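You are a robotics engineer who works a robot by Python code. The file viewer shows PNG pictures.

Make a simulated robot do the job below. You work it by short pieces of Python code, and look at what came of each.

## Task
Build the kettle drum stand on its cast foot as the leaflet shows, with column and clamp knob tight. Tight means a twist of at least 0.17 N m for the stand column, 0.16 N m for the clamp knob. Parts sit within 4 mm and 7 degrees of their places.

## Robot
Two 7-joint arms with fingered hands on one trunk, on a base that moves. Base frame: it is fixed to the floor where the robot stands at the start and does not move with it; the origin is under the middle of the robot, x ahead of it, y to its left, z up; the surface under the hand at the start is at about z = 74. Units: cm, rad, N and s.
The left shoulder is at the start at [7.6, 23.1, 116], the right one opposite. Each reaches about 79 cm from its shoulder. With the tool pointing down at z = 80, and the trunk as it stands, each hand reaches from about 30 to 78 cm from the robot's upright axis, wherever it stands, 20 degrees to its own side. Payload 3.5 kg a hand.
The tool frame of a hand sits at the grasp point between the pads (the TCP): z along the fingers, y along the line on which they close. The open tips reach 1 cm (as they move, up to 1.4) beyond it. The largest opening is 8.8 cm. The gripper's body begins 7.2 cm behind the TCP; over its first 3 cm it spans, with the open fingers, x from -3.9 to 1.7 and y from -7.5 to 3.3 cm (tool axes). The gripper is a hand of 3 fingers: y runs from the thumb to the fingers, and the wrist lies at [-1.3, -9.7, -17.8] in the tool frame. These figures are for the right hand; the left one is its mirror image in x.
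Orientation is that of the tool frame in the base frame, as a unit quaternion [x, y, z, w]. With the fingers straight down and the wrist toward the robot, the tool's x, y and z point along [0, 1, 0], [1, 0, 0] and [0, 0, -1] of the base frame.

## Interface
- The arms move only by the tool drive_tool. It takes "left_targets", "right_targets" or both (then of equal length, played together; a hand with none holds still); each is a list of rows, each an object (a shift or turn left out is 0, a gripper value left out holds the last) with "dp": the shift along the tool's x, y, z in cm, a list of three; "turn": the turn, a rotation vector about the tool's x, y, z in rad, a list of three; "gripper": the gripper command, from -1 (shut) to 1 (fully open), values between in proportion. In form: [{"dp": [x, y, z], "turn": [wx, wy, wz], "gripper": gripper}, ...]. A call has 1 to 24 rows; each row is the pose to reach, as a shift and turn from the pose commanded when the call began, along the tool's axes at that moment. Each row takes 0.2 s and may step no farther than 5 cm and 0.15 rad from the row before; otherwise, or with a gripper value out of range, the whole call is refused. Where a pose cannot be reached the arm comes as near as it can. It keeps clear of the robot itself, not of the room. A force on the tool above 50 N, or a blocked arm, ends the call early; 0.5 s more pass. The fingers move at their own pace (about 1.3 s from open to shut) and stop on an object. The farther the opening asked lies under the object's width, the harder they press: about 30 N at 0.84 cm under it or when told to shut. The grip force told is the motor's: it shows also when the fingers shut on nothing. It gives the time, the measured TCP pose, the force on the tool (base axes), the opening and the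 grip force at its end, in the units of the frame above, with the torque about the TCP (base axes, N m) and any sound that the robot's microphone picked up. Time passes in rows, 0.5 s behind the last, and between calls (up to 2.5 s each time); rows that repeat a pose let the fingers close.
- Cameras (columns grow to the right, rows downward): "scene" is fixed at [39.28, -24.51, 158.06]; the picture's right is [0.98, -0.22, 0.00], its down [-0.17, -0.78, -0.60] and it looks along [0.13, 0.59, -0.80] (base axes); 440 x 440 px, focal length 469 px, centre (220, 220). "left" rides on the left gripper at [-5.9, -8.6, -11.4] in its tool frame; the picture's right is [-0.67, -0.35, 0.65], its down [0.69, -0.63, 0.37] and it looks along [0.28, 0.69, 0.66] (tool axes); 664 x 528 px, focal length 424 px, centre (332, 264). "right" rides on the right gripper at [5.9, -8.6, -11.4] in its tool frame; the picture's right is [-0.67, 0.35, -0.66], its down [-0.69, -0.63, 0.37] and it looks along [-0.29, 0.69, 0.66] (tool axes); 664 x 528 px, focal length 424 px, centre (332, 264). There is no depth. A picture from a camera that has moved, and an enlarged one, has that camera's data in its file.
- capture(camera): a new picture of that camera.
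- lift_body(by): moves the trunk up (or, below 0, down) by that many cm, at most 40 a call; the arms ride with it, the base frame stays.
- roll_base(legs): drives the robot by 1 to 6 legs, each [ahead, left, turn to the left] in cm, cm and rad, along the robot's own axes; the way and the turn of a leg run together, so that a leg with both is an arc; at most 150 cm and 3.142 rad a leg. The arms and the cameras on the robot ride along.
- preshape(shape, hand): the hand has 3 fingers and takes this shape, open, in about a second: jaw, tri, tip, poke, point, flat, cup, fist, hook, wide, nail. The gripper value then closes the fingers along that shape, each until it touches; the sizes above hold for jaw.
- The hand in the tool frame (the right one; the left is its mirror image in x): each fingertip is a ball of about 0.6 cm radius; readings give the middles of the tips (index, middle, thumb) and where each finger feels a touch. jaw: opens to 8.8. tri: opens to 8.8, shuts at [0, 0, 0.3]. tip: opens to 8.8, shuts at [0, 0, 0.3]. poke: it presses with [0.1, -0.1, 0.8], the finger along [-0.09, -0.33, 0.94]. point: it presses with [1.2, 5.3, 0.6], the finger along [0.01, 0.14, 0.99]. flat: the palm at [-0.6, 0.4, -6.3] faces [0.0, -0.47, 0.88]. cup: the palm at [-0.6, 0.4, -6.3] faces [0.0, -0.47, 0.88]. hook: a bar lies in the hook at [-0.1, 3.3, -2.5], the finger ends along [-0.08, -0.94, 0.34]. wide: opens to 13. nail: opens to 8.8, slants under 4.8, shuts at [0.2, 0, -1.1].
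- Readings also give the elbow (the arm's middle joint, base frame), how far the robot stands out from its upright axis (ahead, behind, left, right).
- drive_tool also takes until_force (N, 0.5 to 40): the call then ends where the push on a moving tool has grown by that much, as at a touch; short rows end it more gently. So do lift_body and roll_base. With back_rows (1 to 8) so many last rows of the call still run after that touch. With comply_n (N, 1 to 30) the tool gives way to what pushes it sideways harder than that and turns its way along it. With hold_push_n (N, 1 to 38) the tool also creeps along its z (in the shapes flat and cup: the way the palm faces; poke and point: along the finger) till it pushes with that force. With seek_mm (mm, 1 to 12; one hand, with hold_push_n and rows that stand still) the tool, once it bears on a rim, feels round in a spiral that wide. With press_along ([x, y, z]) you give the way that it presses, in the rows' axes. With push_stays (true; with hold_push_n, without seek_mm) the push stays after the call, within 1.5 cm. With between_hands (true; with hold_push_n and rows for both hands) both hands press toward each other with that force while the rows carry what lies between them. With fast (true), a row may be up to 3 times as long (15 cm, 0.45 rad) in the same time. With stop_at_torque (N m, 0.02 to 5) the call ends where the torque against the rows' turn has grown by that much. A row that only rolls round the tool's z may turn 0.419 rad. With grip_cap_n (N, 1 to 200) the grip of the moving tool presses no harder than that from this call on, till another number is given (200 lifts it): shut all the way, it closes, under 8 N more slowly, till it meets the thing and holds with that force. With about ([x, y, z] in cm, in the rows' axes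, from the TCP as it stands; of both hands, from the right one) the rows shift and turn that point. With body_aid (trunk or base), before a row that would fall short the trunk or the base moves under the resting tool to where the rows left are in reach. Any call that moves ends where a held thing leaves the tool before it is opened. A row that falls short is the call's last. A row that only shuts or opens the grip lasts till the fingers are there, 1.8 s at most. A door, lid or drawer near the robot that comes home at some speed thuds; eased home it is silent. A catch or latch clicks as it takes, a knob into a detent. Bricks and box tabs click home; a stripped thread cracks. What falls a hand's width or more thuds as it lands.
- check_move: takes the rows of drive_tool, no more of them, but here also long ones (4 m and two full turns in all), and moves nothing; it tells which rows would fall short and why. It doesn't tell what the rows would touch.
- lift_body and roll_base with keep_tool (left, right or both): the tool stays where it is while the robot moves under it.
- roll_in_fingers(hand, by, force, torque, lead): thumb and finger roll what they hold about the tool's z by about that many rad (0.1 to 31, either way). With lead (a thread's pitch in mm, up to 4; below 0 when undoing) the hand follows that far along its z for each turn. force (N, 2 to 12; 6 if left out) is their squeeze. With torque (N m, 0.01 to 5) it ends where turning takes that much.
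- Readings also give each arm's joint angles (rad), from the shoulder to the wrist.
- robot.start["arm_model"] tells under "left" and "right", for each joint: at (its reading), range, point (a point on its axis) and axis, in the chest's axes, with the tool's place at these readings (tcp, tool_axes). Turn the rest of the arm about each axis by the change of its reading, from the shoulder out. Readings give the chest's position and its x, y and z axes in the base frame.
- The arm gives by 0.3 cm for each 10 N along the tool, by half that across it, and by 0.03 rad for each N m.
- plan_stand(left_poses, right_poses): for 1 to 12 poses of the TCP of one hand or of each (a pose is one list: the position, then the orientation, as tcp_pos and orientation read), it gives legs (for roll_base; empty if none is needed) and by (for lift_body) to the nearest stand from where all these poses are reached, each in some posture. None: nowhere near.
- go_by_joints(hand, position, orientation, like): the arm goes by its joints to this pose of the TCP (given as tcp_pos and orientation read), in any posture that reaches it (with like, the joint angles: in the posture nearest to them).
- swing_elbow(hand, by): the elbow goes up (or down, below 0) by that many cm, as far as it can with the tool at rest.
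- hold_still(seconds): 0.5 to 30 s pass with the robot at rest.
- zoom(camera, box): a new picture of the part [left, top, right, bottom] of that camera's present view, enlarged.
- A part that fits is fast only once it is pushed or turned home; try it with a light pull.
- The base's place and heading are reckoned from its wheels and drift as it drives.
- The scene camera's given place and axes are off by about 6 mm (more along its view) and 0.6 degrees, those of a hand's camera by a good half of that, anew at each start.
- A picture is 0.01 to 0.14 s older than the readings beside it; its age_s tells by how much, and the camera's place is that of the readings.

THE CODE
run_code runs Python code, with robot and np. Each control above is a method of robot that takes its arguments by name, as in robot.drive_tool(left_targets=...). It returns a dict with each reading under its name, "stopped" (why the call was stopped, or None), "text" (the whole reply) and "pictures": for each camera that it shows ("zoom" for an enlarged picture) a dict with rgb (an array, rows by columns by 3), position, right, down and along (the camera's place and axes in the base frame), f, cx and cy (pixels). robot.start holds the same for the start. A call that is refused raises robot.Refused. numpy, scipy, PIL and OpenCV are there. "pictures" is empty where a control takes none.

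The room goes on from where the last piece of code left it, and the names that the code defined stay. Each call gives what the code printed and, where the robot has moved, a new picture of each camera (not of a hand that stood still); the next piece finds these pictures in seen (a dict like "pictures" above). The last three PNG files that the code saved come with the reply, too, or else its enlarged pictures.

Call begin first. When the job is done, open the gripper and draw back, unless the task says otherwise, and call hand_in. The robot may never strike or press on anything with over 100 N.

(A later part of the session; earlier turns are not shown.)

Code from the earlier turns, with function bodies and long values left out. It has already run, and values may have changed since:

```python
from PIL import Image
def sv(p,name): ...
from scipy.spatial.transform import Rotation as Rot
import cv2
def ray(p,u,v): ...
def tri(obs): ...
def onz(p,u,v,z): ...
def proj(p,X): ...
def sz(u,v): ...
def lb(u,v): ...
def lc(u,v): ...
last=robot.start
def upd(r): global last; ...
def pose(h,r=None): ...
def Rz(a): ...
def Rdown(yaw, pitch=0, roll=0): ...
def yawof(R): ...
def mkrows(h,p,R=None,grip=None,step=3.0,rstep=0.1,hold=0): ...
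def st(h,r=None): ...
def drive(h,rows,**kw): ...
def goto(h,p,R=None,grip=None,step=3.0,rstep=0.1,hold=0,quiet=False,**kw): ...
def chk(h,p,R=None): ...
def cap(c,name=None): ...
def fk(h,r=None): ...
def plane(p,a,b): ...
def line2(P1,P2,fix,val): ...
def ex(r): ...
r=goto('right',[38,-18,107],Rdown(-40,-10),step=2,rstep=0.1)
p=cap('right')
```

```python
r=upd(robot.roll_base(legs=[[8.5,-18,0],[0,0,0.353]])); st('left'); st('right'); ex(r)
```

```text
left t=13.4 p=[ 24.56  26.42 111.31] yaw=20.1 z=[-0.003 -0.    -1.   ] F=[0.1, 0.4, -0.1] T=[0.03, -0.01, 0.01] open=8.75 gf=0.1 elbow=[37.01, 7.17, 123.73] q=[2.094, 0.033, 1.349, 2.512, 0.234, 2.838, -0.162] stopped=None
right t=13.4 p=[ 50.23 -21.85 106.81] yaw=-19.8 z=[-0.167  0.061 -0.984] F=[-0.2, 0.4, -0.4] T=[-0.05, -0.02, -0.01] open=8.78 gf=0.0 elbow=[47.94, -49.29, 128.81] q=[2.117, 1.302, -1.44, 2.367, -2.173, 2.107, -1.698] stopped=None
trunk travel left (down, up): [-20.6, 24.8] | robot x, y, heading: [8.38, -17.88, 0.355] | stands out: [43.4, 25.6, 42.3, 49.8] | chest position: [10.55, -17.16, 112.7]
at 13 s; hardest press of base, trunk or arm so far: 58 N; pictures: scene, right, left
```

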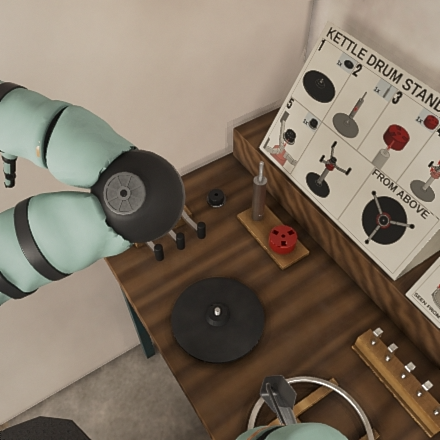

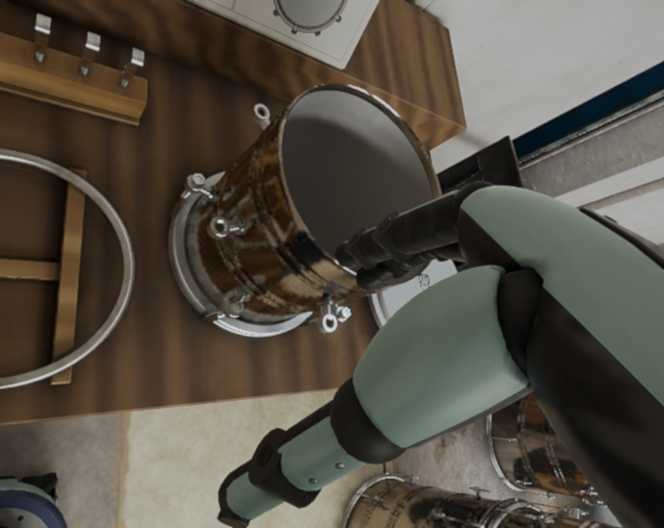

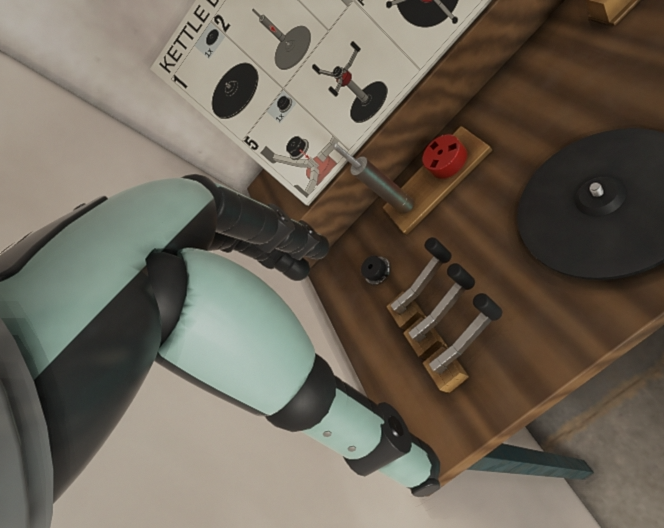

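```python
from scipy.optimize import least_squares
AM=robot.start['arm_model']
def fkq(h,q,r=None):
    r=r or last
    m=AM[h]; dq=np.array(q)-np.array(m['at'])
    Rm=np.eye(3);t=np.zeros(3); pts=[]
    for i in range(7):
        pt=np.array(m['point'][i]);ax=np.array(m['axis'][i]);ax=ax/np.linalg.norm(ax)
        pts.append(Rm@pt+t)
        Ri=Rot.from_rotvec(ax*dq[i]).as_matrix()
        t=t+Rm@(pt-Ri@pt);Rm=Rm@Ri
    pts.append(Rm@np.array(m['tcp'])+t)
    C=np.array(r['chest axes']).T;c=np.array(r['chest position'])
    return np.array([C@x+c for x in pts]), C@Rm@np.array(m['tool_axes']).T
TH=np.radians(20.4);U=np.array([np.cos(TH),np.sin(TH),0]);V=np.array([-np.sin(TH),np.cos(TH),0]);TO=np.array([23,45.6,0])
def uv(x): return np.array([(x-TO)@U,(x-TO)@V,x[2]])
def ik(h,p,R,q0,r=None,w=0.0):
    rg=np.array(AM[h]['range'])
    def f(q):
        P,Rq=fkq(h,q,r)
        return np.r_[P[-1]-p,20*Rot.from_matrix(Rq@R.T).as_rotvec(),w*(q-q0)]
    s=least_squares(f,np.clip(q0,rg[:,0]+1e-3,rg[:,1]-1e-3),bounds=(rg[:,0],rg[:,1]),max_nfev=60)
    return s.x,np.linalg.norm(s.fun[:6])
def sols(h,p,R,n=25,r=None):
    rg=np.array(AM[h]['range']);out=[]
    rs=np.random.RandomState(0)
    for i in range(n):
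        q,e=ik(h,np.array(p,float),R,rs.uniform(rg[:,0],rg[:,1]),r)
        if e<0.1:
            P,_=fkq(h,q,r);out.append((q,P[3],np.min(np.minimum(q-rg[:,0],rg[:,1]-q))))
    out.sort(key=lambda x:x[1][2])
    for q,e,mg in out: print(q.round(2),'elbow uvz',uv(e).round(0),'margin %.2f'%mg)
    return out
print(fkq('left',last['left_joint angles'])[0][-1],fkq('left',last['left_joint angles'])[1])
print('over foot');o=sols('left',[47.6,15.8,98],Rdown(0))
print('column');o=sols('left',[62,38,84],Rdown(20))
print('knob');o=sols('left',[54.5,46,74],Rdown(30))
```

```text
[ 24.245  26.323 111.401] [[-0.346  0.938  0.003]
 [ 0.938  0.346  0.001]
 [ 0.     0.003 -1.   ]]
over foot
[ 0.79  0.52 -0.08  2.17  2.81  2.54  2.48] elbow uvz [ -8. -19.  93.] margin 0.05
[ 0.8   0.58 -0.11  2.17  1.69 -2.46  1.36] elbow uvz [ -8. -18.  94.] margin 0.34
[ 0.82  0.71 -0.19  2.17  1.66 -2.29  1.33] elbow uvz [ -8. -15.  96.] margin 0.34
[ 0.88  0.91 -0.34  2.18  1.62 -2.02  1.31] elbow uvz [ -9. -11. 101.] margin 0.34
[ 0.91  0.99 -0.42  2.18  1.61 -1.91  1.31] elbow uvz [ -9. -10. 103.] margin 0.33
[ 1.04  1.16 -0.62  2.19  1.58 -1.68  1.3 ] elbow uvz [ -9.  -8. 108.] margin 0.33
[ 1.04  1.16 -0.63  2.19 -2.57  1.67 -2.85] elbow uvz [ -9.  -8. 108.] margin 0.16
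[ 1.07  1.19 -0.67  2.19  1.58 -1.63  1.3 ] elbow uvz [ -9.  -7. 109.] margin 0.32
[ 1.09  1.21 -0.7   2.19 -2.52  1.6  -2.79] elbow uvz [ -9.  -7. 110.] margin 0.21
[ 1.14  1.24 -0.76  2.19  1.57 -1.54  1.3 ] elbow uvz [ -9.  -7. 111.] margin 0.32
[ 1.24  1.3  -0.9   2.2  -2.42  1.44 -2.66] elbow uvz [-10.  -7. 113.] margin 0.32
[ 1.33  1.34 -1.01  2.2  -2.38  1.37 -2.61] elbow uvz [-10.  -7. 115.] margin 0.31
[ 2.55 -0.4   2.56  2.19  1.66  1.44  1.03] elbow uvz [-11. -55. 125.] margin 0.00
[ 2.55 -0.4   2.56  2.19 -0.65 -1.44 -1.28] elbow uvz [-11. -55. 125.] margin 0.00
[ 2.55 -0.4   2.56  2.19  1.66  1.44  1.03] elbow uvz [-11. -55. 125.] margin 0.00
[ 2.01  1.39 -1.85  2.21 -2.21  0.94 -2.29] elbow uvz [-10.  -9. 125.] margin 0.31
[-0.68  2.56  0.78  2.06 -1.91  0.59 -2.19] elbow uvz [-13. -14. 131.] margin 0.00
[ 2.54  1.15 -2.54  2.19 -2.18  0.48 -1.85] elbow uvz [-11. -16. 135.] margin 0.03
column
[1.03 0.29 0.44 0.98 2.82 1.47 2.47] elbow uvz [ -3. -26.  96.] margin 0.04
[1.05 0.25 0.53 0.98 2.75 1.48 2.41] elbow uvz [ -3. -27.  96.] margin 0.11
[ 1.07  0.22  0.6   0.98  0.41 -1.48  0.09] elbow uvz [ -3. -28.  96.] margin 0.63
[ 0.99  0.45  0.13  0.97  0.76 -1.42  0.33] elbow uvz [ -4. -22.  97.] margin 0.85
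[ 1.12  0.15  0.78  0.98  0.26 -1.47 -0.02] elbow uvz [ -2. -30.  97.] margin 0.55
[ 0.99  0.61 -0.19  0.97  0.98 -1.32  0.46] elbow uvz [ -4. -19.  98.] margin 0.94
[ 1.    0.65 -0.27  0.97  1.02 -1.29  0.49] elbow uvz [ -4. -18.  99.] margin 0.94
[ 1.03  0.73 -0.45  0.98  1.13 -1.22  0.54] elbow uvz [ -4. -16. 101.] margin 0.94
[ 1.31  0.03  1.27  0.99 -0.12 -1.37 -0.31] elbow uvz [ -0. -34. 101.] margin 0.43
[ 1.03  0.74 -0.46  0.98  1.14 -1.21  0.54] elbow uvz [ -4. -16. 101.] margin 0.94
[ 1.05  0.77 -0.55  0.98  1.18 -1.17  0.57] elbow uvz [ -4. -16. 102.] margin 0.94
[ 1.05  0.77 -0.55  0.98  1.18 -1.17  0.57] elbow uvz [ -4. -16. 102.] margin 0.94
[ 1.16  0.88 -0.88  0.98  1.35 -1.02  0.63] elbow uvz [ -4. -14. 105.] margin 0.95
[ 1.21  0.92 -1.03  0.99  1.41 -0.95  0.64] elbow uvz [ -4. -14. 106.] margin 0.95
[ 1.22  0.92 -1.06  0.99 -2.22  0.94 -2.99] elbow uvz [ -4. -14. 107.] margin 0.01
[ 1.23  0.93 -1.07  0.99 -2.2   0.93 -2.99] elbow uvz [ -4. -14. 107.] margin 0.02
[ 1.25  0.93 -1.11  0.99 -2.18  0.91 -2.97] elbow uvz [ -3. -14. 107.] margin 0.03
[1.61 0.04 1.94 0.99 1.91 1.1  1.87] elbow uvz [  2. -36. 108.] margin 0.44
[ 1.27  0.95 -1.18  0.99 -2.13  0.88 -2.95] elbow uvz [ -3. -14. 108.] margin 0.05
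[ 1.4   0.97 -1.46  0.99  1.61 -0.75  0.66] elbow uvz [ -3. -14. 110.] margin 0.96
[ 1.73  0.11  2.23  0.98 -0.87 -0.95 -0.82] elbow uvz [  2. -36. 111.] margin 0.34
[ 1.51  0.97 -1.72  0.99 -1.73  0.63 -2.82] elbow uvz [ -2. -15. 113.] margin 0.18
knob
[ 0.89  0.35  0.63  0.83  0.41 -1.17 -0.  ] elbow uvz [ -6. -23.  93.] margin 0.75
[0.91 0.32 0.7  0.84 2.86 1.17 2.46] elbow uvz [ -6. -24.  93.] margin 0.00
[0.93 0.3  0.77 0.84 2.81 1.17 2.42] elbow uvz [ -6. -24.  94.] margin 0.05
[ 0.94  0.28  0.82  0.84  0.27 -1.17 -0.11] elbow uvz [ -5. -25.  94.] margin 0.68
[ 0.82  0.51  0.21  0.83  0.68 -1.11  0.2 ] elbow uvz [ -8. -19.  94.] margin 0.79
[ 0.81  0.53  0.16  0.83  0.72 -1.1   0.23] elbow uvz [ -8. -18.  94.] margin 0.79
[ 0.81  0.62 -0.04  0.83  0.84 -1.05  0.31] elbow uvz [ -8. -17.  95.] margin 0.79
[ 0.82  0.7  -0.23  0.83  0.95 -0.99  0.38] elbow uvz [ -8. -15.  96.] margin 0.79
[ 1.11  0.18  1.32  0.85 -0.07 -1.11 -0.39] elbow uvz [ -3. -28.  96.] margin 0.58
[ 0.83  0.74 -0.35  0.83  1.01 -0.95  0.42] elbow uvz [ -8. -14.  97.] margin 0.80
[ 0.85  0.78 -0.43  0.83  1.06 -0.92  0.45] elbow uvz [ -8. -14.  98.] margin 0.80
[ 0.86  0.8  -0.51  0.83  1.1  -0.9   0.47] elbow uvz [ -8. -14.  98.] margin 0.80
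[ 0.91  0.86 -0.7   0.84  1.19 -0.82  0.52] elbow uvz [ -8. -13. 100.] margin 0.80
[ 0.94  0.9  -0.82  0.84 -2.3   0.78 -3.  ] elbow uvz [ -7. -12. 101.] margin 0.00
[ 0.96  0.91 -0.88  0.84 -2.26  0.75 -2.98] elbow uvz [ -7. -12. 101.] margin 0.03
[1.35 0.19 1.91 0.84 2.15 0.95 1.91] elbow uvz [  0. -29. 101.] margin 0.59
[ 0.99  0.93 -0.97  0.84 -2.2   0.72 -2.94] elbow uvz [ -7. -12. 102.] margin 0.06
[ 1.42  0.22  2.09  0.84 -0.63 -0.88 -0.83] elbow uvz [  1. -29. 103.] margin 0.47
[ 1.05  0.96 -1.15  0.84 -2.08  0.65 -2.87] elbow uvz [ -7. -12. 103.] margin 0.13
[ 1.07  0.97 -1.21  0.84  1.43 -0.62  0.61] elbow uvz [ -6. -12. 104.] margin 0.81
[ 1.24  0.99 -1.62  0.85  1.63 -0.45  0.62] elbow uvz [ -5. -12. 106.] margin 0.81
[ 1.36  0.97 -1.93  0.84 -1.46  0.33 -2.74] elbow uvz [ -4. -13. 108.] margin 0.26
at 13 s; hardest press of base, trunk or arm so far: 58 N; pictures: none, as the robot has not moved
```

```python
q0=np.array(last['left_joint angles'])
def path(h,qa,qb,n=8):
    for s in np.linspace(0,1,n+1):
        P,Rq=fkq(h,qa+(qb-qa)*s); print('%.2f'%s,'el',uv(P[3]).round(0),'wr',uv(P[5]).round(0),'tcp',uv(P[7]).round(0),'z',Rq[:,2].round(1))
for pt,Rt in [([50,20,108],Rdown(10,30)),([48,22,112],Rdown(20,60))]:
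    q1,e=ik('left',np.array(pt,float),Rt,np.array([0.85,0.7,-0.2,2.0,1.5,-1.8,1.2]),w=0.01);print(q1,e)
    path('left',q0,q1)
print('shoulder',uv(fkq('left',q0)[0][1]))
```

```text
[ 0.774  0.814 -0.061  2.325  1.178 -1.863  1.211] 3.6287704565769453e-06
0.00 el [ -0. -41. 124.] wr [-15. -17. 129.] tcp [ -6. -19. 111.] z [ 0.  0. -1.]
0.12 el [  2. -37. 120.] wr [-16. -17. 130.] tcp [-16. -13. 110.] z [-0.5  0.  -0.8]
0.25 el [  3. -33. 116.] wr [-16. -18. 132.] tcp [-27. -10. 117.] z [-0.9 -0.  -0.4]
0.38 el [  3. -29. 112.] wr [-15. -19. 133.] tcp [-33. -11. 130.] z [-0.9 -0.2  0.3]
0.50 el [  2. -25. 109.] wr [-13. -22. 133.] tcp [-30. -19. 144.] z [-0.5 -0.5  0.7]
0.62 el [ -0. -22. 105.] wr [-10. -24. 132.] tcp [-17. -30. 150.] z [ 0.2 -0.6  0.8]
0.75 el [ -3. -18. 102.] wr [ -6. -26. 129.] tcp [  0. -39. 144.] z [ 0.8 -0.6  0.3]
0.88 el [ -6. -15.  99.] wr [ -3. -28. 125.] tcp [ 13. -40. 127.] z [ 0.9 -0.3 -0.4]
1.00 el [-10. -12.  98.] wr [ -0. -29. 119.] tcp [ 16. -33. 108.] z [ 0.5  0.1 -0.9]
[ 0.516  0.728 -0.058  2.509  0.369 -1.412  1.135] 1.7044012943388984e-05
0.00 el [ -0. -41. 124.] wr [-15. -17. 129.] tcp [ -6. -19. 111.] z [ 0.  0. -1.]
0.12 el [  2. -37. 119.] wr [-16. -17. 130.] tcp [-17. -15. 110.] z [-0.5 -0.1 -0.8]
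0.25 el [  3. -33. 114.] wr [-16. -18. 130.] tcp [-28. -14. 115.] z [-0.9 -0.2 -0.4]
0.38 el [  2. -29. 109.] wr [-15. -20. 130.] tcp [-34. -17. 126.] z [-0.9 -0.4  0.2]
0.50 el [  1. -25. 104.] wr [-13. -22. 130.] tcp [-31. -22. 138.] z [-0.5 -0.5  0.7]
0.62 el [ -2. -22. 100.] wr [-10. -24. 128.] tcp [-19. -30. 145.] z [ 0.2 -0.5  0.9]
0.75 el [ -6. -18.  96.] wr [ -8. -27. 124.] tcp [ -3. -35. 142.] z [ 0.8 -0.3  0.6]
0.88 el [-10. -15.  94.] wr [ -6. -28. 119.] tcp [ 10. -36. 129.] z [ 1. -0.  0.]
1.00 el [-16. -12.  92.] wr [ -5. -29. 113.] tcp [ 15. -31. 112.] z [ 0.8  0.3 -0.5]
shoulder [-27.635 -31.437 114.747]
at 13 s; hardest press of base, trunk or arm so far: 58 N; pictures: none, as the robot has not moved
```

```python
qa=np.array([1.45,0.15,0.7,1.75,0.234,2.6,-0.162])
qb=np.array([1.1,0.55,0.0,1.8,0.7,0.4,0.5])
qc,e=ik('left',np.array([50,22,104.]),Rdown(10,10),np.array([1.0,0.7,-0.3,1.8,1.5,-1.8,1.2]),w=0.01);print(qc,e)
path('left',q0,qa,5);print();path('left',qa,qb,5);print();path('left',qb,qc,5)
```

```text
[ 0.897  0.978 -0.21   2.114  1.528 -1.96   1.297] 2.9008933283438827e-06
0.00 el [ -0. -41. 124.] wr [-15. -17. 129.] tcp [ -6. -19. 111.] z [ 0.  0. -1.]
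0.20 el [  1. -40. 120.] wr [-12. -17. 132.] tcp [ -6. -15. 113.] z [-0.2  0.1 -1. ]
0.40 el [  2. -38. 117.] wr [ -8. -17. 134.] tcp [ -5. -12. 115.] z [-0.5  0.2 -0.9]
0.60 el [  2. -36. 114.] wr [ -2. -18. 135.] tcp [ -4. -10. 117.] z [-0.7  0.3 -0.7]
0.80 el [  2. -35. 110.] wr [  3. -20. 135.] tcp [ -3.  -9. 119.] z [-0.8  0.4 -0.4]
1.00 el [  2. -33. 107.] wr [  9. -22. 132.] tcp [ -0.  -9. 120.] z [-0.9  0.4 -0.2]

0.00 el [  2. -33. 107.] wr [  9. -22. 132.] tcp [ -0.  -9. 120.] z [-0.9  0.4 -0.2]
0.20 el [  1. -31. 105.] wr [  9. -23. 132.] tcp [ -4.  -9. 128.] z [-0.9  0.3  0.3]
0.40 el [  1. -28. 104.] wr [  9. -25. 131.] tcp [ -5. -12. 137.] z [-0.7  0.1  0.7]
0.60 el [  0. -26. 103.] wr [ 10. -27. 130.] tcp [ -1. -18. 144.] z [-0.3 -0.1  0.9]
0.80 el [ -1. -23. 102.] wr [ 11. -28. 127.] tcp [  5. -27. 147.] z [ 0.1 -0.4  0.9]
1.00 el [ -2. -21. 101.] wr [ 12. -30. 124.] tcp [ 14. -36. 143.] z [ 0.5 -0.5  0.7]

0.00 el [ -2. -21. 101.] wr [ 12. -30. 124.] tcp [ 14. -36. 143.] z [ 0.5 -0.5  0.7]
0.20 el [ -3. -18. 101.] wr [ 10. -29. 124.] tcp [ 18. -41. 138.] z [ 0.7 -0.6  0.3]
0.40 el [ -5. -16. 101.] wr [  9. -29. 123.] tcp [ 21. -43. 130.] z [ 0.8 -0.6 -0.1]
0.60 el [ -6. -14. 101.] wr [  8. -28. 122.] tcp [ 22. -42. 120.] z [ 0.7 -0.5 -0.5]
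0.80 el [ -7. -11. 102.] wr [  6. -28. 121.] tcp [ 20. -38. 111.] z [ 0.5 -0.3 -0.8]
1.00 el [ -9. -10. 103.] wr [  5. -28. 120.] tcp [ 17. -32. 104.] z [ 0.2  0.  -1. ]
at 13 s; hardest press of base, trunk or arm so far: 58 N; pictures: none, as the robot has not moved
```

```python
qc,e=ik('left',np.array([54,22,104.]),Rdown(15,10),np.array([1.0,0.6,-0.1,1.8,1.5,-1.8,1.2]),w=0.01)
def handpts(P,Rq):
    return [P[7],P[7]+Rq@[-5.9,-8.6,-11.4],P[7]+Rq@[0,6,0],P[7]+Rq@[0,-6,0],P[5]]
def cost(qs):
    c=0
    for a,b in zip(qs[:-1],qs[1:]):
        for s in np.linspace(0.2,1,5):
            P,Rq=fkq('left',a+(b-a)*s)
            for x in handpts(P,Rq):
                w=uv(x); c+=max(0,w[1]+17)**2+max(0,102-w[2])**2+max(0,-14-w[0])**2+max(0,w[0]-30)**2+max(0,-55-w[1])**2
            w=uv(P[3]); c+=max(0,w[1]+14)**2+max(0,-42-w[1])**2
        c+=2*np.sum((a-b)**2)
    return c
from scipy.optimize import minimize
rg=np.array(AM['left']['range']);bd=[(a+0.15,b-0.15) for a,b in rg]*2
res=minimize(lambda x:cost([q0,x[:7],x[7:],qc]),np.r_[qa,qb],bounds=bd,method='L-BFGS-B',options=dict(maxiter=30))
qa,qb=res.x[:7],res.x[7:];print(qa,qb,qc,res.fun)
path('left',q0,qa,5);print();path('left',qa,qb,5);print();path('left',qb,qc,5)
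```

```text
[ 1.53  -0.144  0.69   1.902 -0.302  2.391  0.089] [1.289 0.288 0.126 1.97  0.471 0.142 0.69 ] [ 0.982  0.815 -0.239  1.979  1.415 -2.075  1.336] 30.751822142766457
0.00 el [ -0. -41. 124.] wr [-15. -17. 129.] tcp [ -6. -19. 111.] z [ 0.  0. -1.]
0.20 el [  0. -41. 120.] wr [-12. -18. 132.] tcp [ -7. -18. 112.] z [-0.3  0.  -1. ]
0.40 el [  1. -42. 117.] wr [ -8. -20. 134.] tcp [ -9. -17. 114.] z [-0.6  0.  -0.8]
0.60 el [  1. -42. 114.] wr [ -3. -23. 135.] tcp [-10. -17. 117.] z [-0.8  0.  -0.6]
0.80 el [  0. -42. 110.] wr [  2. -26. 134.] tcp [-10. -18. 120.] z [-1.   0.  -0.3]
1.00 el [ -0. -42. 107.] wr [  7. -31. 132.] tcp [ -9. -21. 124.] z [-1.   0.   0.1]

0.00 el [ -0. -42. 107.] wr [  7. -31. 132.] tcp [ -9. -21. 124.] z [-1.   0.   0.1]
0.20 el [  0. -40. 106.] wr [  6. -31. 133.] tcp [-12. -21. 131.] z [-0.9 -0.   0.4]
0.40 el [  1. -37. 105.] wr [  5. -31. 133.] tcp [-12. -22. 139.] z [-0.7 -0.1  0.7]
0.60 el [  1. -35. 105.] wr [  5. -32. 133.] tcp [ -9. -26. 147.] z [-0.4 -0.2  0.9]
0.80 el [  1. -32. 104.] wr [  5. -33. 132.] tcp [ -4. -32. 151.] z [-0.  -0.4  0.9]
1.00 el [  1. -29. 103.] wr [  5. -35. 131.] tcp [  3. -40. 151.] z [ 0.4 -0.6  0.7]

0.00 el [  1. -29. 103.] wr [  5. -35. 131.] tcp [  3. -40. 151.] z [ 0.4 -0.6  0.7]
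0.20 el [  0. -26. 102.] wr [  6. -34. 129.] tcp [ 11. -45. 145.] z [ 0.7 -0.6  0.4]
0.40 el [ -1. -23. 102.] wr [  6. -33. 127.] tcp [ 18. -47. 136.] z [ 0.8 -0.6 -0. ]
0.60 el [ -2. -20. 101.] wr [  7. -33. 125.] tcp [ 22. -46. 124.] z [ 0.7 -0.5 -0.5]
0.80 el [ -4. -17. 101.] wr [  8. -32. 123.] tcp [ 23. -41. 113.] z [ 0.5 -0.2 -0.8]
1.00 el [ -6. -14. 101.] wr [  8. -30. 120.] tcp [ 21. -33. 104.] z [ 0.2  0.  -1. ]
at 13 s; hardest press of base, trunk or arm so far: 58 N; pictures: none, as the robot has not moved
```

```python
def goq(h,q):
    P,Rq=fkq(h,q)
    r=upd(robot.go_by_joints(hand=h,position=P[-1].tolist(),orientation=Rot.from_matrix(Rq).as_quat().tolist(),like=[float(x) for x in q]))
    st(h);ex(r);return r
qa=np.array([1.53,0.0,0.69,1.9,-0.45,2.3,0.09])
path('left',q0,qa,4)
r=goq('left',(q0+qa)/2)
if not r['stopped'] and 'leant' not in r['text']: r=goq('left',qa)
```

```text
0.00 el [ -0. -41. 124.] wr [-15. -17. 129.] tcp [ -6. -19. 111.] z [ 0.  0. -1.]
0.25 el [  1. -40. 120.] wr [-11. -18. 133.] tcp [ -9. -17. 112.] z [-0.4 -0.  -0.9]
0.50 el [  1. -40. 116.] wr [ -6. -20. 135.] tcp [-13. -16. 116.] z [-0.8 -0.1 -0.7]
0.75 el [  2. -39. 112.] wr [ -1. -23. 135.] tcp [-15. -18. 121.] z [-1.  -0.1 -0.3]
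1.00 el [  1. -38. 108.] wr [  5. -27. 134.] tcp [-13. -22. 128.] z [-1.  -0.2  0.2]
left t=15.0 p=[ 16.6  25.7 115.9] yaw=29.3 z=[-0.749 -0.076 -0.659] F=[0.2, 0.0, 0.7] T=[-0.04, 0.0, -0.01] open=8.76 gf=0.0 elbow=[38.12, 8.16, 116.92] q=[1.85, 0.0, 1.044, 2.217, -0.066, 2.492, 0.037] stopped=None
trunk travel left (down, up): [-20.6, 24.8] | robot x, y, heading: [8.38, -17.88, 0.355] | stands out: [44.3, 25.6, 40.3, 49.8] | chest position: [10.66, -17.19, 112.89]
left t=16.2 p=[ 18.37  20.71 127.79] yaw=123.5 z=[-0.955 -0.245  0.17 ] F=[0.2, -0.3, -0.1] T=[-0.01, 0.02, 0.03] open=8.76 gf=0.0 elbow=[38.03, 2.47, 113.25] q=[1.799, -0.213, 1.044, 1.915, -0.499, 2.115, 0.527] stopped=None
trunk travel left (down, up): [-20.6, 24.8] | robot x, y, heading: [8.38, -17.88, 0.355] | stands out: [46.4, 25.6, 37.1, 49.7] | chest position: [10.59, -17.2, 112.69]
at 16 s; hardest press of base, trunk or arm so far: 58 N; pictures: scene, left
```

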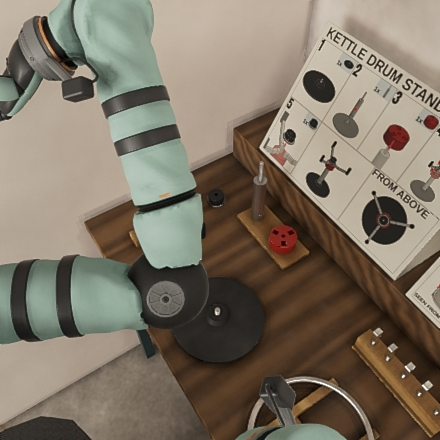

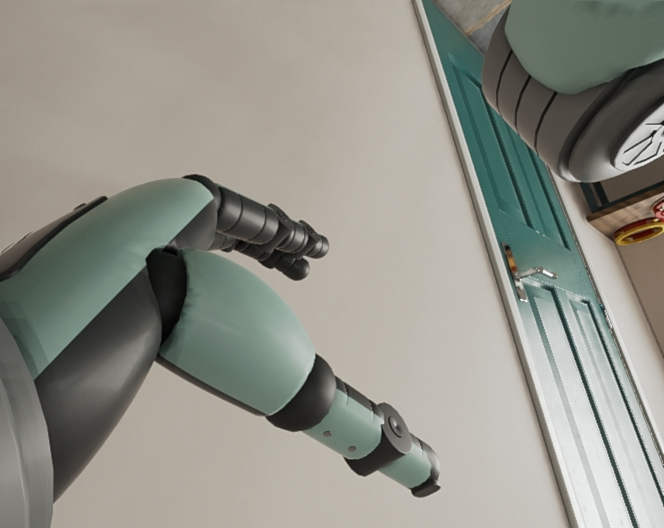

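```python
qn=np.array(last['left_joint angles'])
qb=np.array([1.25,0.35,0.1,1.9,0.4,0.6,0.7])
path('left',qn,qb,4)
qb2=np.array([1.1,0.55,-0.1,1.9,0.95,-1.0,1.0])
path('left',qb,qb2,3);path('left',qb2,qc,3)
for q in (qb,qb2,qc):
    try:
        r=goq('left',q)
    except robot.Refused as e:
        print('refused',e);break
    if r['stopped'] or 'leant' in r['text'] or np.max(np.abs(np.array(last['left_joint angles'])-q))>0.8: break
```

```text
0.00 el [ -1. -46. 113.] wr [  5. -27. 134.] tcp [-13. -22. 128.] z [-1.  -0.2  0.2]
0.25 el [  1. -41. 111.] wr [  4. -27. 135.] tcp [-15. -19. 135.] z [-0.9 -0.2  0.4]
0.50 el [  2. -37. 108.] wr [  4. -28. 135.] tcp [-13. -21. 142.] z [-0.7 -0.3  0.6]
0.75 el [  2. -32. 105.] wr [  5. -31. 134.] tcp [ -8. -27. 148.] z [-0.4 -0.4  0.8]
1.00 el [  0. -27. 102.] wr [  7. -34. 130.] tcp [  1. -36. 149.] z [ 0.1 -0.6  0.8]
0.00 el [  0. -27. 102.] wr [  7. -34. 130.] tcp [  1. -36. 149.] z [ 0.1 -0.6  0.8]
0.33 el [ -0. -25. 102.] wr [  8. -34. 128.] tcp [ 10. -42. 146.] z [ 0.5 -0.6  0.6]
0.67 el [ -1. -23. 101.] wr [  9. -34. 126.] tcp [ 19. -47. 138.] z [ 0.8 -0.6  0.1]
1.00 el [ -2. -21. 100.] wr [  9. -33. 124.] tcp [ 24. -47. 125.] z [ 0.8 -0.5 -0.4]
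0.00 el [ -2. -21. 100.] wr [  9. -33. 124.] tcp [ 24. -47. 125.] z [ 0.8 -0.5 -0.4]
0.33 el [ -3. -19. 101.] wr [  9. -32. 122.] tcp [ 25. -44. 117.] z [ 0.6 -0.4 -0.7]
0.67 el [ -4. -16. 101.] wr [  9. -31. 121.] tcp [ 23. -39. 109.] z [ 0.4 -0.2 -0.9]
1.00 el [ -6. -14. 101.] wr [  8. -31. 120.] tcp [ 21. -33. 104.] z [ 0.2  0.  -1. ]
left t=19.5 p=[ 36.33  12.09 148.64] yaw=131.9 z=[ 0.066 -0.578  0.813] F=[0.1, 0.0, 0.0] T=[0.01, 0.0, -0.01] open=8.78 gf=0.0 elbow=[18.04, 32.86, 126.02] q=[1.96, 1.335, -1.339, 1.943, 1.075, 2.032, -0.351] stopped=None
trunk travel left (down, up): [-20.6, 24.8] | robot x, y, heading: [8.38, -17.88, 0.355] | stands out: [48.5, 25.6, 51.2, 49.7] | chest position: [10.61, -16.95, 112.75]
at 19 s; hardest press of base, trunk or arm so far: 58 N; pictures: scene, left
```

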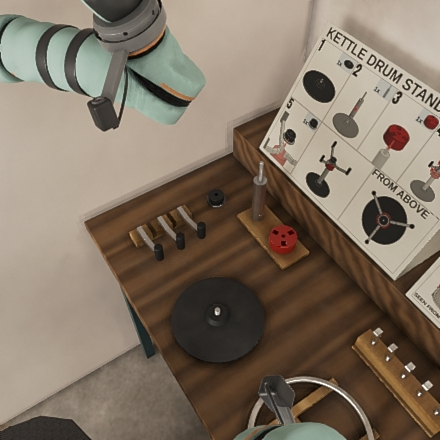

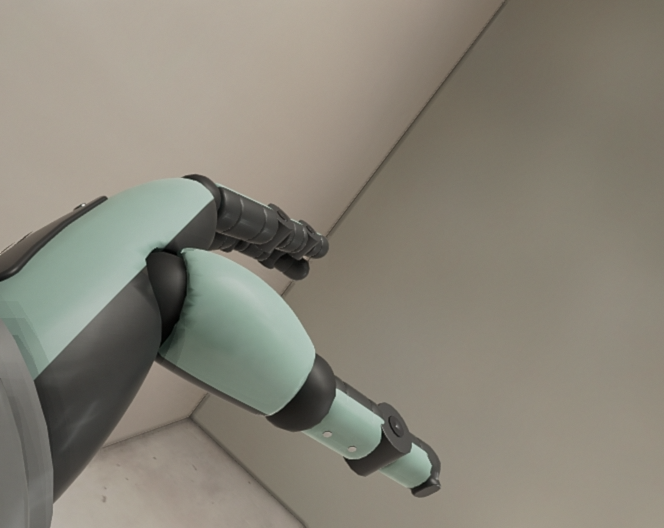

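```python
r=upd(robot.swing_elbow(hand='left',by=-4)); st('left'); ex(r); print(uv(np.array(last['left_elbow'])))
o=sols('left',pose('left')[0],pose('left')[1],n=20)
```

```text
left t=20.5 p=[ 36.28  11.96 148.54] yaw=131.7 z=[ 0.068 -0.579  0.812] F=[0.8, 0.2, -0.6] T=[-0.03, -0.02, -0.06] open=8.78 gf=0.1 elbow=[19.38, 33.82, 122.34] q=[1.751, 1.286, -1.049, 1.939, 1.107, 1.822, -0.265] stopped=None
trunk travel left (down, up): [-20.6, 24.8] | robot x, y, heading: [8.38, -17.88, 0.355] | stands out: [48.5, 25.6, 51.1, 49.7] | chest position: [10.63, -17.11, 112.5]
[ -7.499  -9.779 122.34 ]
[ 1.28  0.19  0.22  1.9  -2.86 -0.53 -1.82] elbow uvz [  0. -32. 102.] margin 0.00
[ 1.28  0.2   0.21  1.9  -2.83 -0.53 -1.85] elbow uvz [  0. -32. 102.] margin 0.04
[ 1.34 -0.01  0.39  1.91  2.86 -0.56 -1.33] elbow uvz [ -0. -38. 102.] margin 0.01
[1.25 0.44 0.03 1.9  0.58 0.67 0.53] elbow uvz [  0. -25. 103.] margin 0.61
[ 1.43 -0.17  0.57  1.91  2.5  -0.7  -0.99] elbow uvz [ -1. -42. 104.] margin 0.23
[ 1.25  0.53 -0.04  1.9  -2.04 -0.75 -2.36] elbow uvz [  0. -23. 104.] margin 0.61
[ 1.25  0.56 -0.06  1.9   0.75  0.78  0.36] elbow uvz [ -0. -22. 104.] margin 0.61
[ 1.26  0.64 -0.12  1.9   0.83  0.85  0.27] elbow uvz [ -0. -20. 105.] margin 0.61
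[ 1.27  0.69 -0.17  1.9  -1.78 -0.91 -2.45] elbow uvz [ -1. -19. 106.] margin 0.56
[ 1.28  0.74 -0.21  1.9  -1.72 -0.97 -2.46] elbow uvz [ -1. -18. 107.] margin 0.54
[ 1.28  0.75 -0.22  1.9   0.92  0.99  0.16] elbow uvz [ -1. -18. 107.] margin 0.61
[ 1.34  0.92 -0.39  1.91  1.02  1.2   0.02] elbow uvz [ -2. -14. 111.] margin 0.61
[ 1.39  1.01 -0.49  1.91  1.06  1.32 -0.04] elbow uvz [ -3. -13. 113.] margin 0.60
[ 1.52  1.16 -0.72  1.92  1.09  1.56 -0.15] elbow uvz [ -5. -11. 117.] margin 0.60
[-1.12  2.5   1.72  1.75 -0.68 -2.06 -2.02] elbow uvz [-11. -12. 125.] margin 0.03
[-1.11  2.5   1.7   1.75 -0.67 -2.07 -2.01] elbow uvz [-11. -12. 126.] margin 0.05
[ 2.84 -0.18  2.56  1.91  2.27 -2.63  0.16] elbow uvz [-15. -51. 134.] margin 0.00
at 21 s; hardest press of base, trunk or arm so far: 58 N; pictures: scene
```

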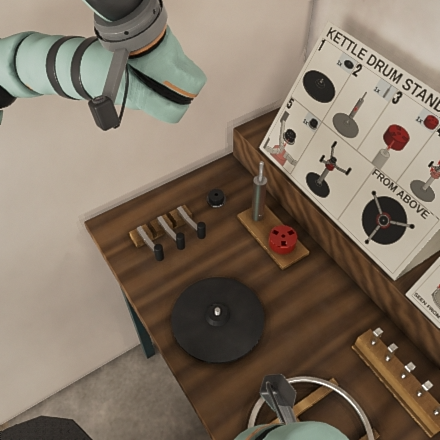

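```python
r=upd(robot.swing_elbow(hand='left',by=-17)); st('left'); ex(r); print(uv(np.array(last['left_elbow'])))
def jrows(h,qa,qb,n):
    P0,Ra=fkq(h,qa);rows=[]
    for s in np.linspace(0,1,n+1)[1:]:
        P,Rq=fkq(h,qa+(qb-qa)*s)
        rows.append({'dp':(Ra.T@(P[-1]-P0[-1])).tolist(),'turn':Rot.from_matrix(Ra.T@Rq).as_rotvec().tolist()})
    return rows
qn=np.array(last['left_joint angles'])
qt=qn.copy();qt[5]=-0.6
path('left',qn,qt,4)
print(robot.check_move(left_targets=jrows('left',qn,qt,14))['text'])
```

```text
left t=22.0 p=[ 36.41  11.93 148.55] yaw=131.7 z=[ 0.068 -0.579  0.812] F=[-0.2, -0.3, 0.4] T=[0.0, 0.02, 0.01] open=8.78 gf=0.0 elbow=[29.59, 26.84, 105.48] q=[1.257, 0.642, -0.127, 1.913, 0.841, 0.855, 0.251] stopped=None
trunk travel left (down, up): [-20.6, 24.8] | robot x, y, heading: [8.38, -17.87, 0.355] | stands out: [49.1, 25.6, 41.8, 49.8] | chest position: [10.75, -17.23, 112.83]
[ -0.363 -19.88  105.48 ]
0.00 el [ -0. -20. 106.] wr [  7. -34. 130.] tcp [  0. -36. 149.] z [ 0.1 -0.6  0.8]
0.25 el [ -0. -20. 106.] wr [  7. -34. 130.] tcp [  4. -42. 148.] z [ 0.4 -0.6  0.7]
0.50 el [ -0. -20. 106.] wr [  7. -34. 130.] tcp [  9. -46. 146.] z [ 0.7 -0.6  0.5]
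0.75 el [ -0. -20. 106.] wr [  7. -34. 130.] tcp [ 15. -48. 143.] z [ 0.9 -0.5  0.2]
1.00 el [ -0. -20. 106.] wr [  7. -34. 130.] tcp [ 20. -47. 138.] z [ 1.  -0.2 -0. ]
every row is in reach
left fingertips at the last pose, as now bent (base frame): [[58.1, 6.5, 142.6], [58.5, 7.7, 143.1], [58.5, 10.0, 133.3]]
at 22 s; hardest press of base, trunk or arm so far: 58 N; pictures: scene
```

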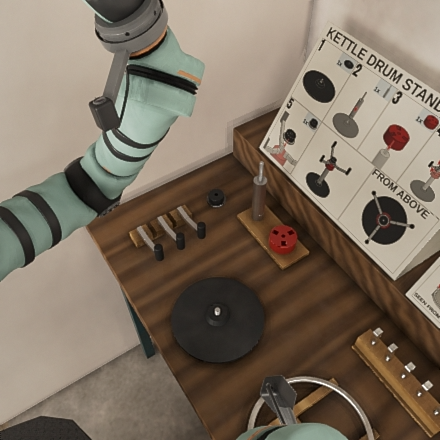

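```python
r=drive('left',jrows('left',qn,qt,14)); st('left'); ex(r); print(uv(np.array(last['left_elbow'])))
```

```text
left t=25.7 p=[ 58.07   8.53 138.22] yaw=-99.5 z=[ 0.972 -0.234 -0.023] F=[0.0, -0.8, 1.0] T=[0.01, 0.0, 0.01] open=8.78 gf=0.1 elbow=[30.21, 25.63, 105.04] q=[1.251, 0.586, -0.082, 1.913, 0.895, -0.641, 0.173] stopped=None
left joints allow a turn about the tool's z of: [0.349, -1.047] | trunk travel left (down, up): [-20.6, 24.8] | robot x, y, heading: [8.38, -17.88, 0.355] | stands out: [57.6, 25.6, 40.3, 49.7] | chest position: [10.72, -17.19, 112.83]
[ -0.203 -21.231 105.04 ]
at 26 s; hardest press of base, trunk or arm so far: 58 N; pictures: scene, left
```

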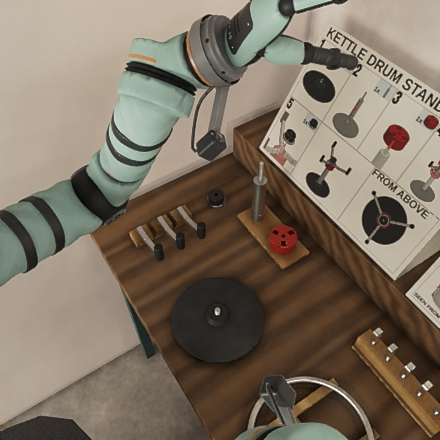

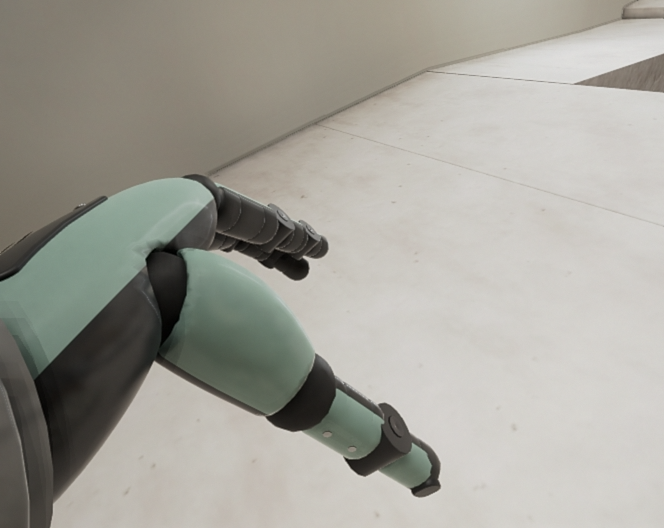

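```python
qn=np.array(last['left_joint angles'])
path('left',qn,qc,5)
qm=(qn+qc)/2
r=drive('left',jrows('left',qn,qm,14)); st('left'); ex(r); print(uv(np.array(last['left_elbow'])))
if not r['stopped']:
    qn=np.array(last['left_joint angles'])
    r=drive('left',jrows('left',qn,qc,14)); st('left'); ex(r); print(uv(np.array(last['left_elbow'])))
```

```text
0.00 el [ -0. -21. 105.] wr [  7. -34. 130.] tcp [ 20. -47. 138.] z [ 1.  -0.2 -0. ]
0.20 el [ -1. -20. 104.] wr [  8. -33. 128.] tcp [ 22. -47. 131.] z [ 0.9 -0.2 -0.3]
0.40 el [ -2. -18. 103.] wr [  8. -33. 126.] tcp [ 24. -45. 123.] z [ 0.8 -0.2 -0.6]
0.60 el [ -3. -17. 103.] wr [  8. -32. 124.] tcp [ 24. -42. 116.] z [ 0.6 -0.1 -0.8]
0.80 el [ -4. -15. 102.] wr [  8. -31. 122.] tcp [ 23. -38. 109.] z [ 0.4 -0.  -0.9]
1.00 el [ -6. -14. 101.] wr [  9. -31. 120.] tcp [ 21. -33. 104.] z [ 0.2  0.  -1. ]
left t=29.0 p=[ 60.7   13.54 118.71] yaw=-10.5 z=[ 0.687 -0.143 -0.712] F=[-0.3, 0.2, -0.1] T=[0.02, 0.0, 0.03] open=8.78 gf=0.0 elbow=[25.9, 28.74, 103.2] q=[1.115, 0.714, -0.173, 1.95, 1.154, -1.346, 0.761] stopped=None
left joints allow a turn about the tool's z of: [4.712, -2.094] | trunk travel left (down, up): [-20.6, 24.8] | robot x, y, heading: [8.38, -17.88, 0.355] | stands out: [64.6, 25.6, 45.1, 49.7] | chest position: [10.67, -17.13, 112.86]
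[ -3.159 -16.813 103.2  ]
left t=32.4 p=[ 54.31  22.26 103.74] yaw=15.4 z=[ 0.162  0.042 -0.986] F=[-0.3, 0.4, -0.2] T=[0.0, -0.01, -0.01] open=8.78 gf=0.1 elbow=[21.26, 32.66, 104.72] q=[1.031, 0.944, -0.36, 1.977, 1.44, -1.944, 1.374] stopped=None
left joints allow a turn about the tool's z of: [2.094, -1.047] | trunk travel left (down, up): [-20.6, 24.8] | robot x, y, heading: [8.38, -17.88, 0.355] | stands out: [63.0, 25.6, 51.0, 49.7] | chest position: [10.62, -17.19, 112.78]
[ -6.141 -11.522 104.72 ]
at 32 s; hardest press of base, trunk or arm so far: 58 N; pictures: scene, left
```

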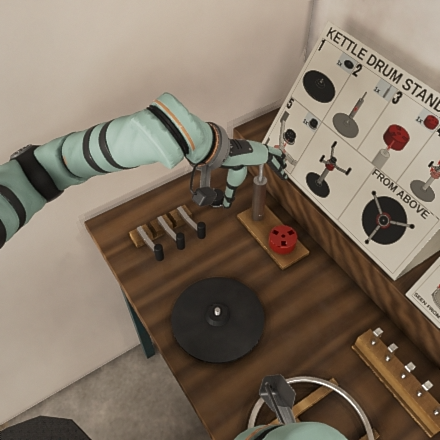

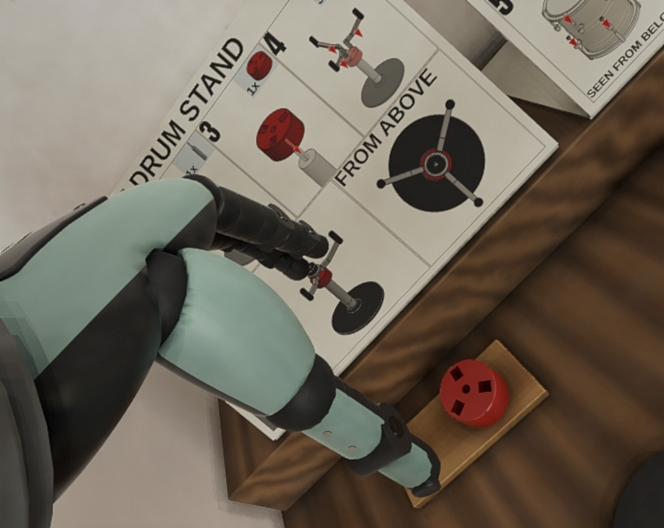

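```python
r=upd(robot.roll_base(legs=[[4,-5,0]])); st('left'); st('right'); ex(r)
def el(): 
    e=uv(np.array(last['left_elbow'])); print('  elbow uvz',e.round(1), 'LEANT' if 'leant' in last['text'] else '', 'REACH' if 'out of reach' in last['text'] else '')
CL=[]
views=[([50,20,104],Rdown(10,0)),([42,14,102],Rdown(-10,0))]
for pt,Rt in views:
    r=goto('left',pt,Rt,step=2.5); el()
    if r['stopped']: break
    CL.append(cap('left'))
sv(CL[0],'a.png')
```

```text
left t=33.9 p=[ 59.69  18.75 103.84] yaw=15.3 z=[ 0.165  0.045 -0.985] F=[0.5, 0.1, -0.1] T=[-0.03, -0.03, -0.04] open=8.78 gf=0.0 elbow=[26.13, 29.3, 104.49] q=[1.03, 0.944, -0.36, 1.984, 1.433, -1.943, 1.374] stopped=None
right t=33.9 p=[ 55.6  -25.19 106.88] yaw=-19.8 z=[-0.167  0.061 -0.984] F=[0.0, 0.0, 0.2] T=[-0.02, -0.03, 0.03] open=8.78 gf=0.1 elbow=[53.28, -52.5, 128.77] q=[2.117, 1.304, -1.436, 2.37, -2.173, 2.108, -1.698] stopped=None
trunk travel left (down, up): [-20.6, 24.9] | robot x, y, heading: [13.27, -21.31, 0.35] | stands out: [63.1, 26.0, 51.0, 49.8] | chest position: [16.13, -20.41, 112.7]
left t=35.2 p=[ 49.94  20.34 104.17] yaw=10.0 z=[ 0.006 -0.002 -1.   ] F=[0.1, 0.5, -0.7] T=[-0.02, 0.02, -0.02] open=8.78 gf=0.0 elbow=[18.77, 32.66, 107.65] q=[0.89, 1.21, -0.209, 2.15, 1.834, -1.981, 1.363] stopped=None
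  elbow uvz [ -8.5 -10.7 107.6]  
left t=37.4 p=[ 41.96  13.84 101.79] yaw=-9.8 z=[-0.001  0.002 -1.   ] F=[0.7, 0.5, 0.0] T=[-0.04, 0.01, -0.01] open=8.78 gf=0.1 elbow=[13.99, 33.17, 105.38] q=[0.618, 1.232, 0.026, 2.459, 1.977, -1.885, 1.173] stopped=None
  elbow uvz [-12.8  -8.5 105.4]
at 37 s; hardest press of base, trunk or arm so far: 58 N; pictures: scene, right, left, a.png
```

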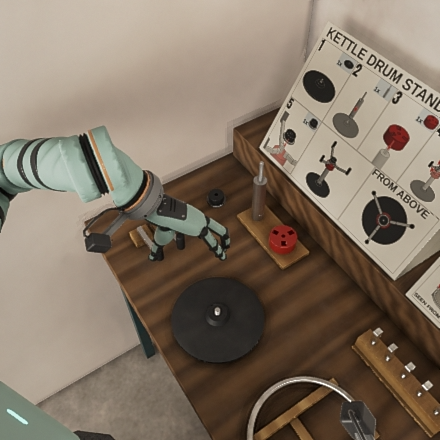

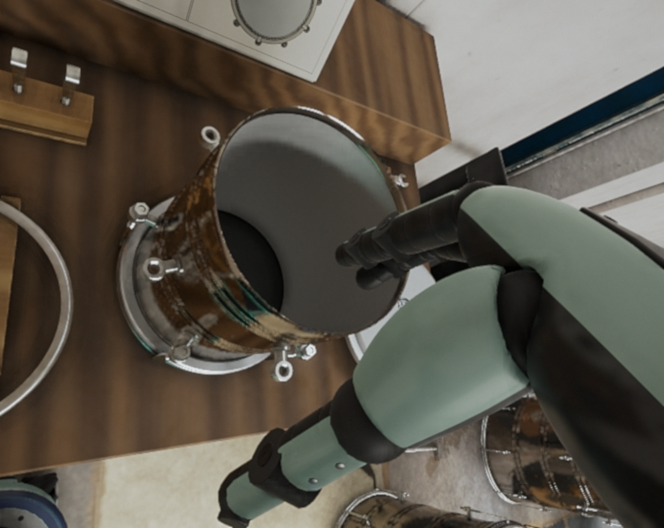

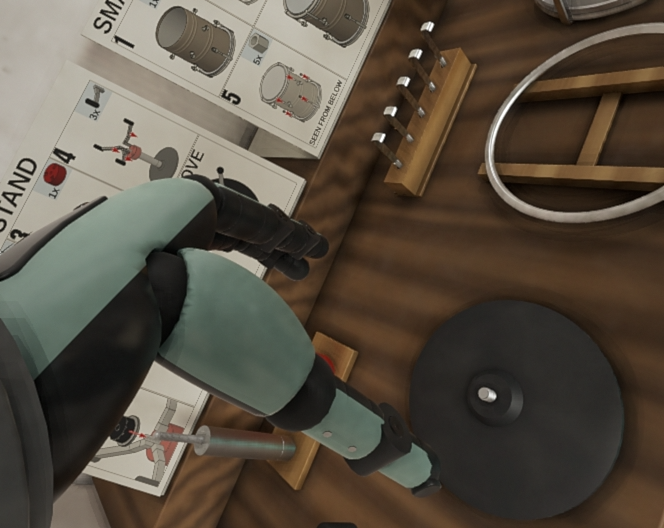

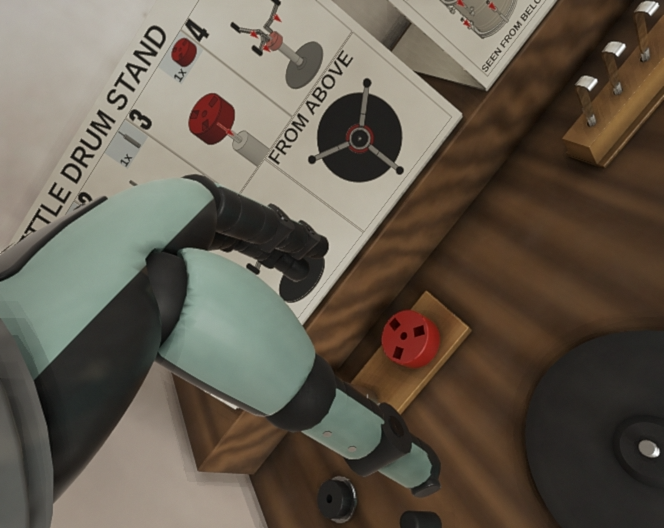

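```python
views=[([42,16,100],Rdown(20,0)),([42,22,101],Rdown(45,0)),([46,26,102],Rdown(70,0)),([52,28,102],Rdown(50,-15)),([54,24,103],Rdown(25,-20)),([52,14,100],Rdown(35,10,15)),([48,8,98],Rdown(45,15)),([54,10,97],Rdown(15,-10,-15))]
for pt,Rt in views:
    r=goto('left',pt,Rt,step=2.5); el()
    if r['stopped'] or 'leant' in r['text']: break
    CL.append(cap('left'))
def mosaic(ps,name,cols=3,sc=0.6):
    ims=[cv2.resize(np.asarray(p['rgb']).astype('uint8'),None,fx=sc,fy=sc,interpolation=cv2.INTER_AREA) for p in ps]
    while len(ims)%cols: ims.append(np.zeros_like(ims[0]))
    Image.fromarray(np.vstack([np.hstack(ims[i:i+cols]) for i in range(0,len(ims),cols)])).save(name)
mosaic(CL[2:],'a.png')
```

```text
left t=39.1 p=[ 42.16  15.75 100.3 ] yaw=14.8 z=[-0.008 -0.001 -1.   ] F=[-0.1, 0.7, -0.7] T=[0.0, -0.01, 0.0] open=8.78 gf=0.2 elbow=[17.33, 30.66, 100.58] q=[0.651, 1.028, 0.0, 2.517, 2.014, -2.457, 1.854] stopped=None
  elbow uvz [-10.5 -12.  100.6]  REACH
left t=40.7 p=[ 41.94  22.09 100.98] yaw=45.4 z=[-0.003 -0.001 -1.   ] F=[0.4, 0.8, 0.1] T=[0.01, 0.02, 0.0] open=8.78 gf=0.0 elbow=[13.73, 33.83, 108.61] q=[0.714, 1.346, -0.168, 2.431, 1.97, -2.398, 2.3] stopped=None
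  elbow uvz [-12.8  -7.8 108.6]  
left t=42.2 p=[ 46.08  25.98 102.25] yaw=69.6 z=[ 0.001  0.004 -1.   ] F=[-0.4, 0.1, -1.3] T=[0.06, 0.01, 0.01] open=8.78 gf=0.1 elbow=[18.27, 33.33, 115.45] q=[1.227, 1.442, -0.756, 2.196, 2.061, -2.449, 2.723] stopped=None
  elbow uvz [ -8.7  -9.9 115.4]  
left t=43.7 p=[ 51.98  27.81 101.81] yaw=50.0 z=[-0.169 -0.202 -0.965] F=[0.1, 0.0, 0.2] T=[0.01, 0.03, -0.02] open=8.78 gf=0.0 elbow=[22.0, 32.54, 110.91] q=[1.14, 1.229, -0.529, 1.778, 2.023, -2.307, 1.998] stopped=None
  elbow uvz [ -5.5 -11.9 110.9]  
left t=45.2 p=[ 54.02  24.08 102.99] yaw=25.1 z=[-0.31  -0.142 -0.94 ] F=[0.4, 0.6, 0.5] T=[0.0, 0.0, 0.06] open=8.78 gf=0.1 elbow=[26.05, 30.81, 109.65] q=[1.183, 1.059, -0.461, 1.672, 2.105, -2.389, 1.635] stopped=None
  elbow uvz [ -2.3 -14.9 109.6]  
left t=46.9 p=[ 52.2   14.09 100.  ] yaw=35.4 z=[-0.012  0.307 -0.952] F=[0.1, 0.8, 0.2] T=[-0.02, 0.01, 0.02] open=8.78 gf=0.0 elbow=[29.5, 29.07, 114.67] q=[1.478, 1.058, -1.11, 2.258, 1.852, -2.562, 2.566] stopped=None
  elbow uvz [  0.3 -17.8 114.7]  
left t=48.3 p=[48.77  9.06 98.57] yaw=43.0 z=[ 0.151  0.199 -0.968] F=[-0.5, -0.3, 0.6] T=[-0.02, -0.02, -0.02] open=8.78 gf=0.1 elbow=[31.2, 24.96, 125.73] q=[1.998, 1.03, -1.733, 2.468, 1.723, -2.164, 3.021] stopped=None
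  elbow uvz [  0.5 -22.2 125.7]  REACH
left t=50.3 p=[53.75 10.06 96.86] yaw=14.9 z=[-0.092 -0.294 -0.951] F=[-0.3, -0.1, 0.3] T=[0.01, 0.07, 0.0] open=8.78 gf=0.1 elbow=[22.98, 31.48, 119.21] q=[1.592, 1.326, -1.349, 2.117, 1.66, -1.185, 1.6] stopped=None
  elbow uvz [ -4.9 -13.2 119.2]
at 50 s; hardest press of base, trunk or arm so far: 58 N; pictures: scene, left, a.png
```

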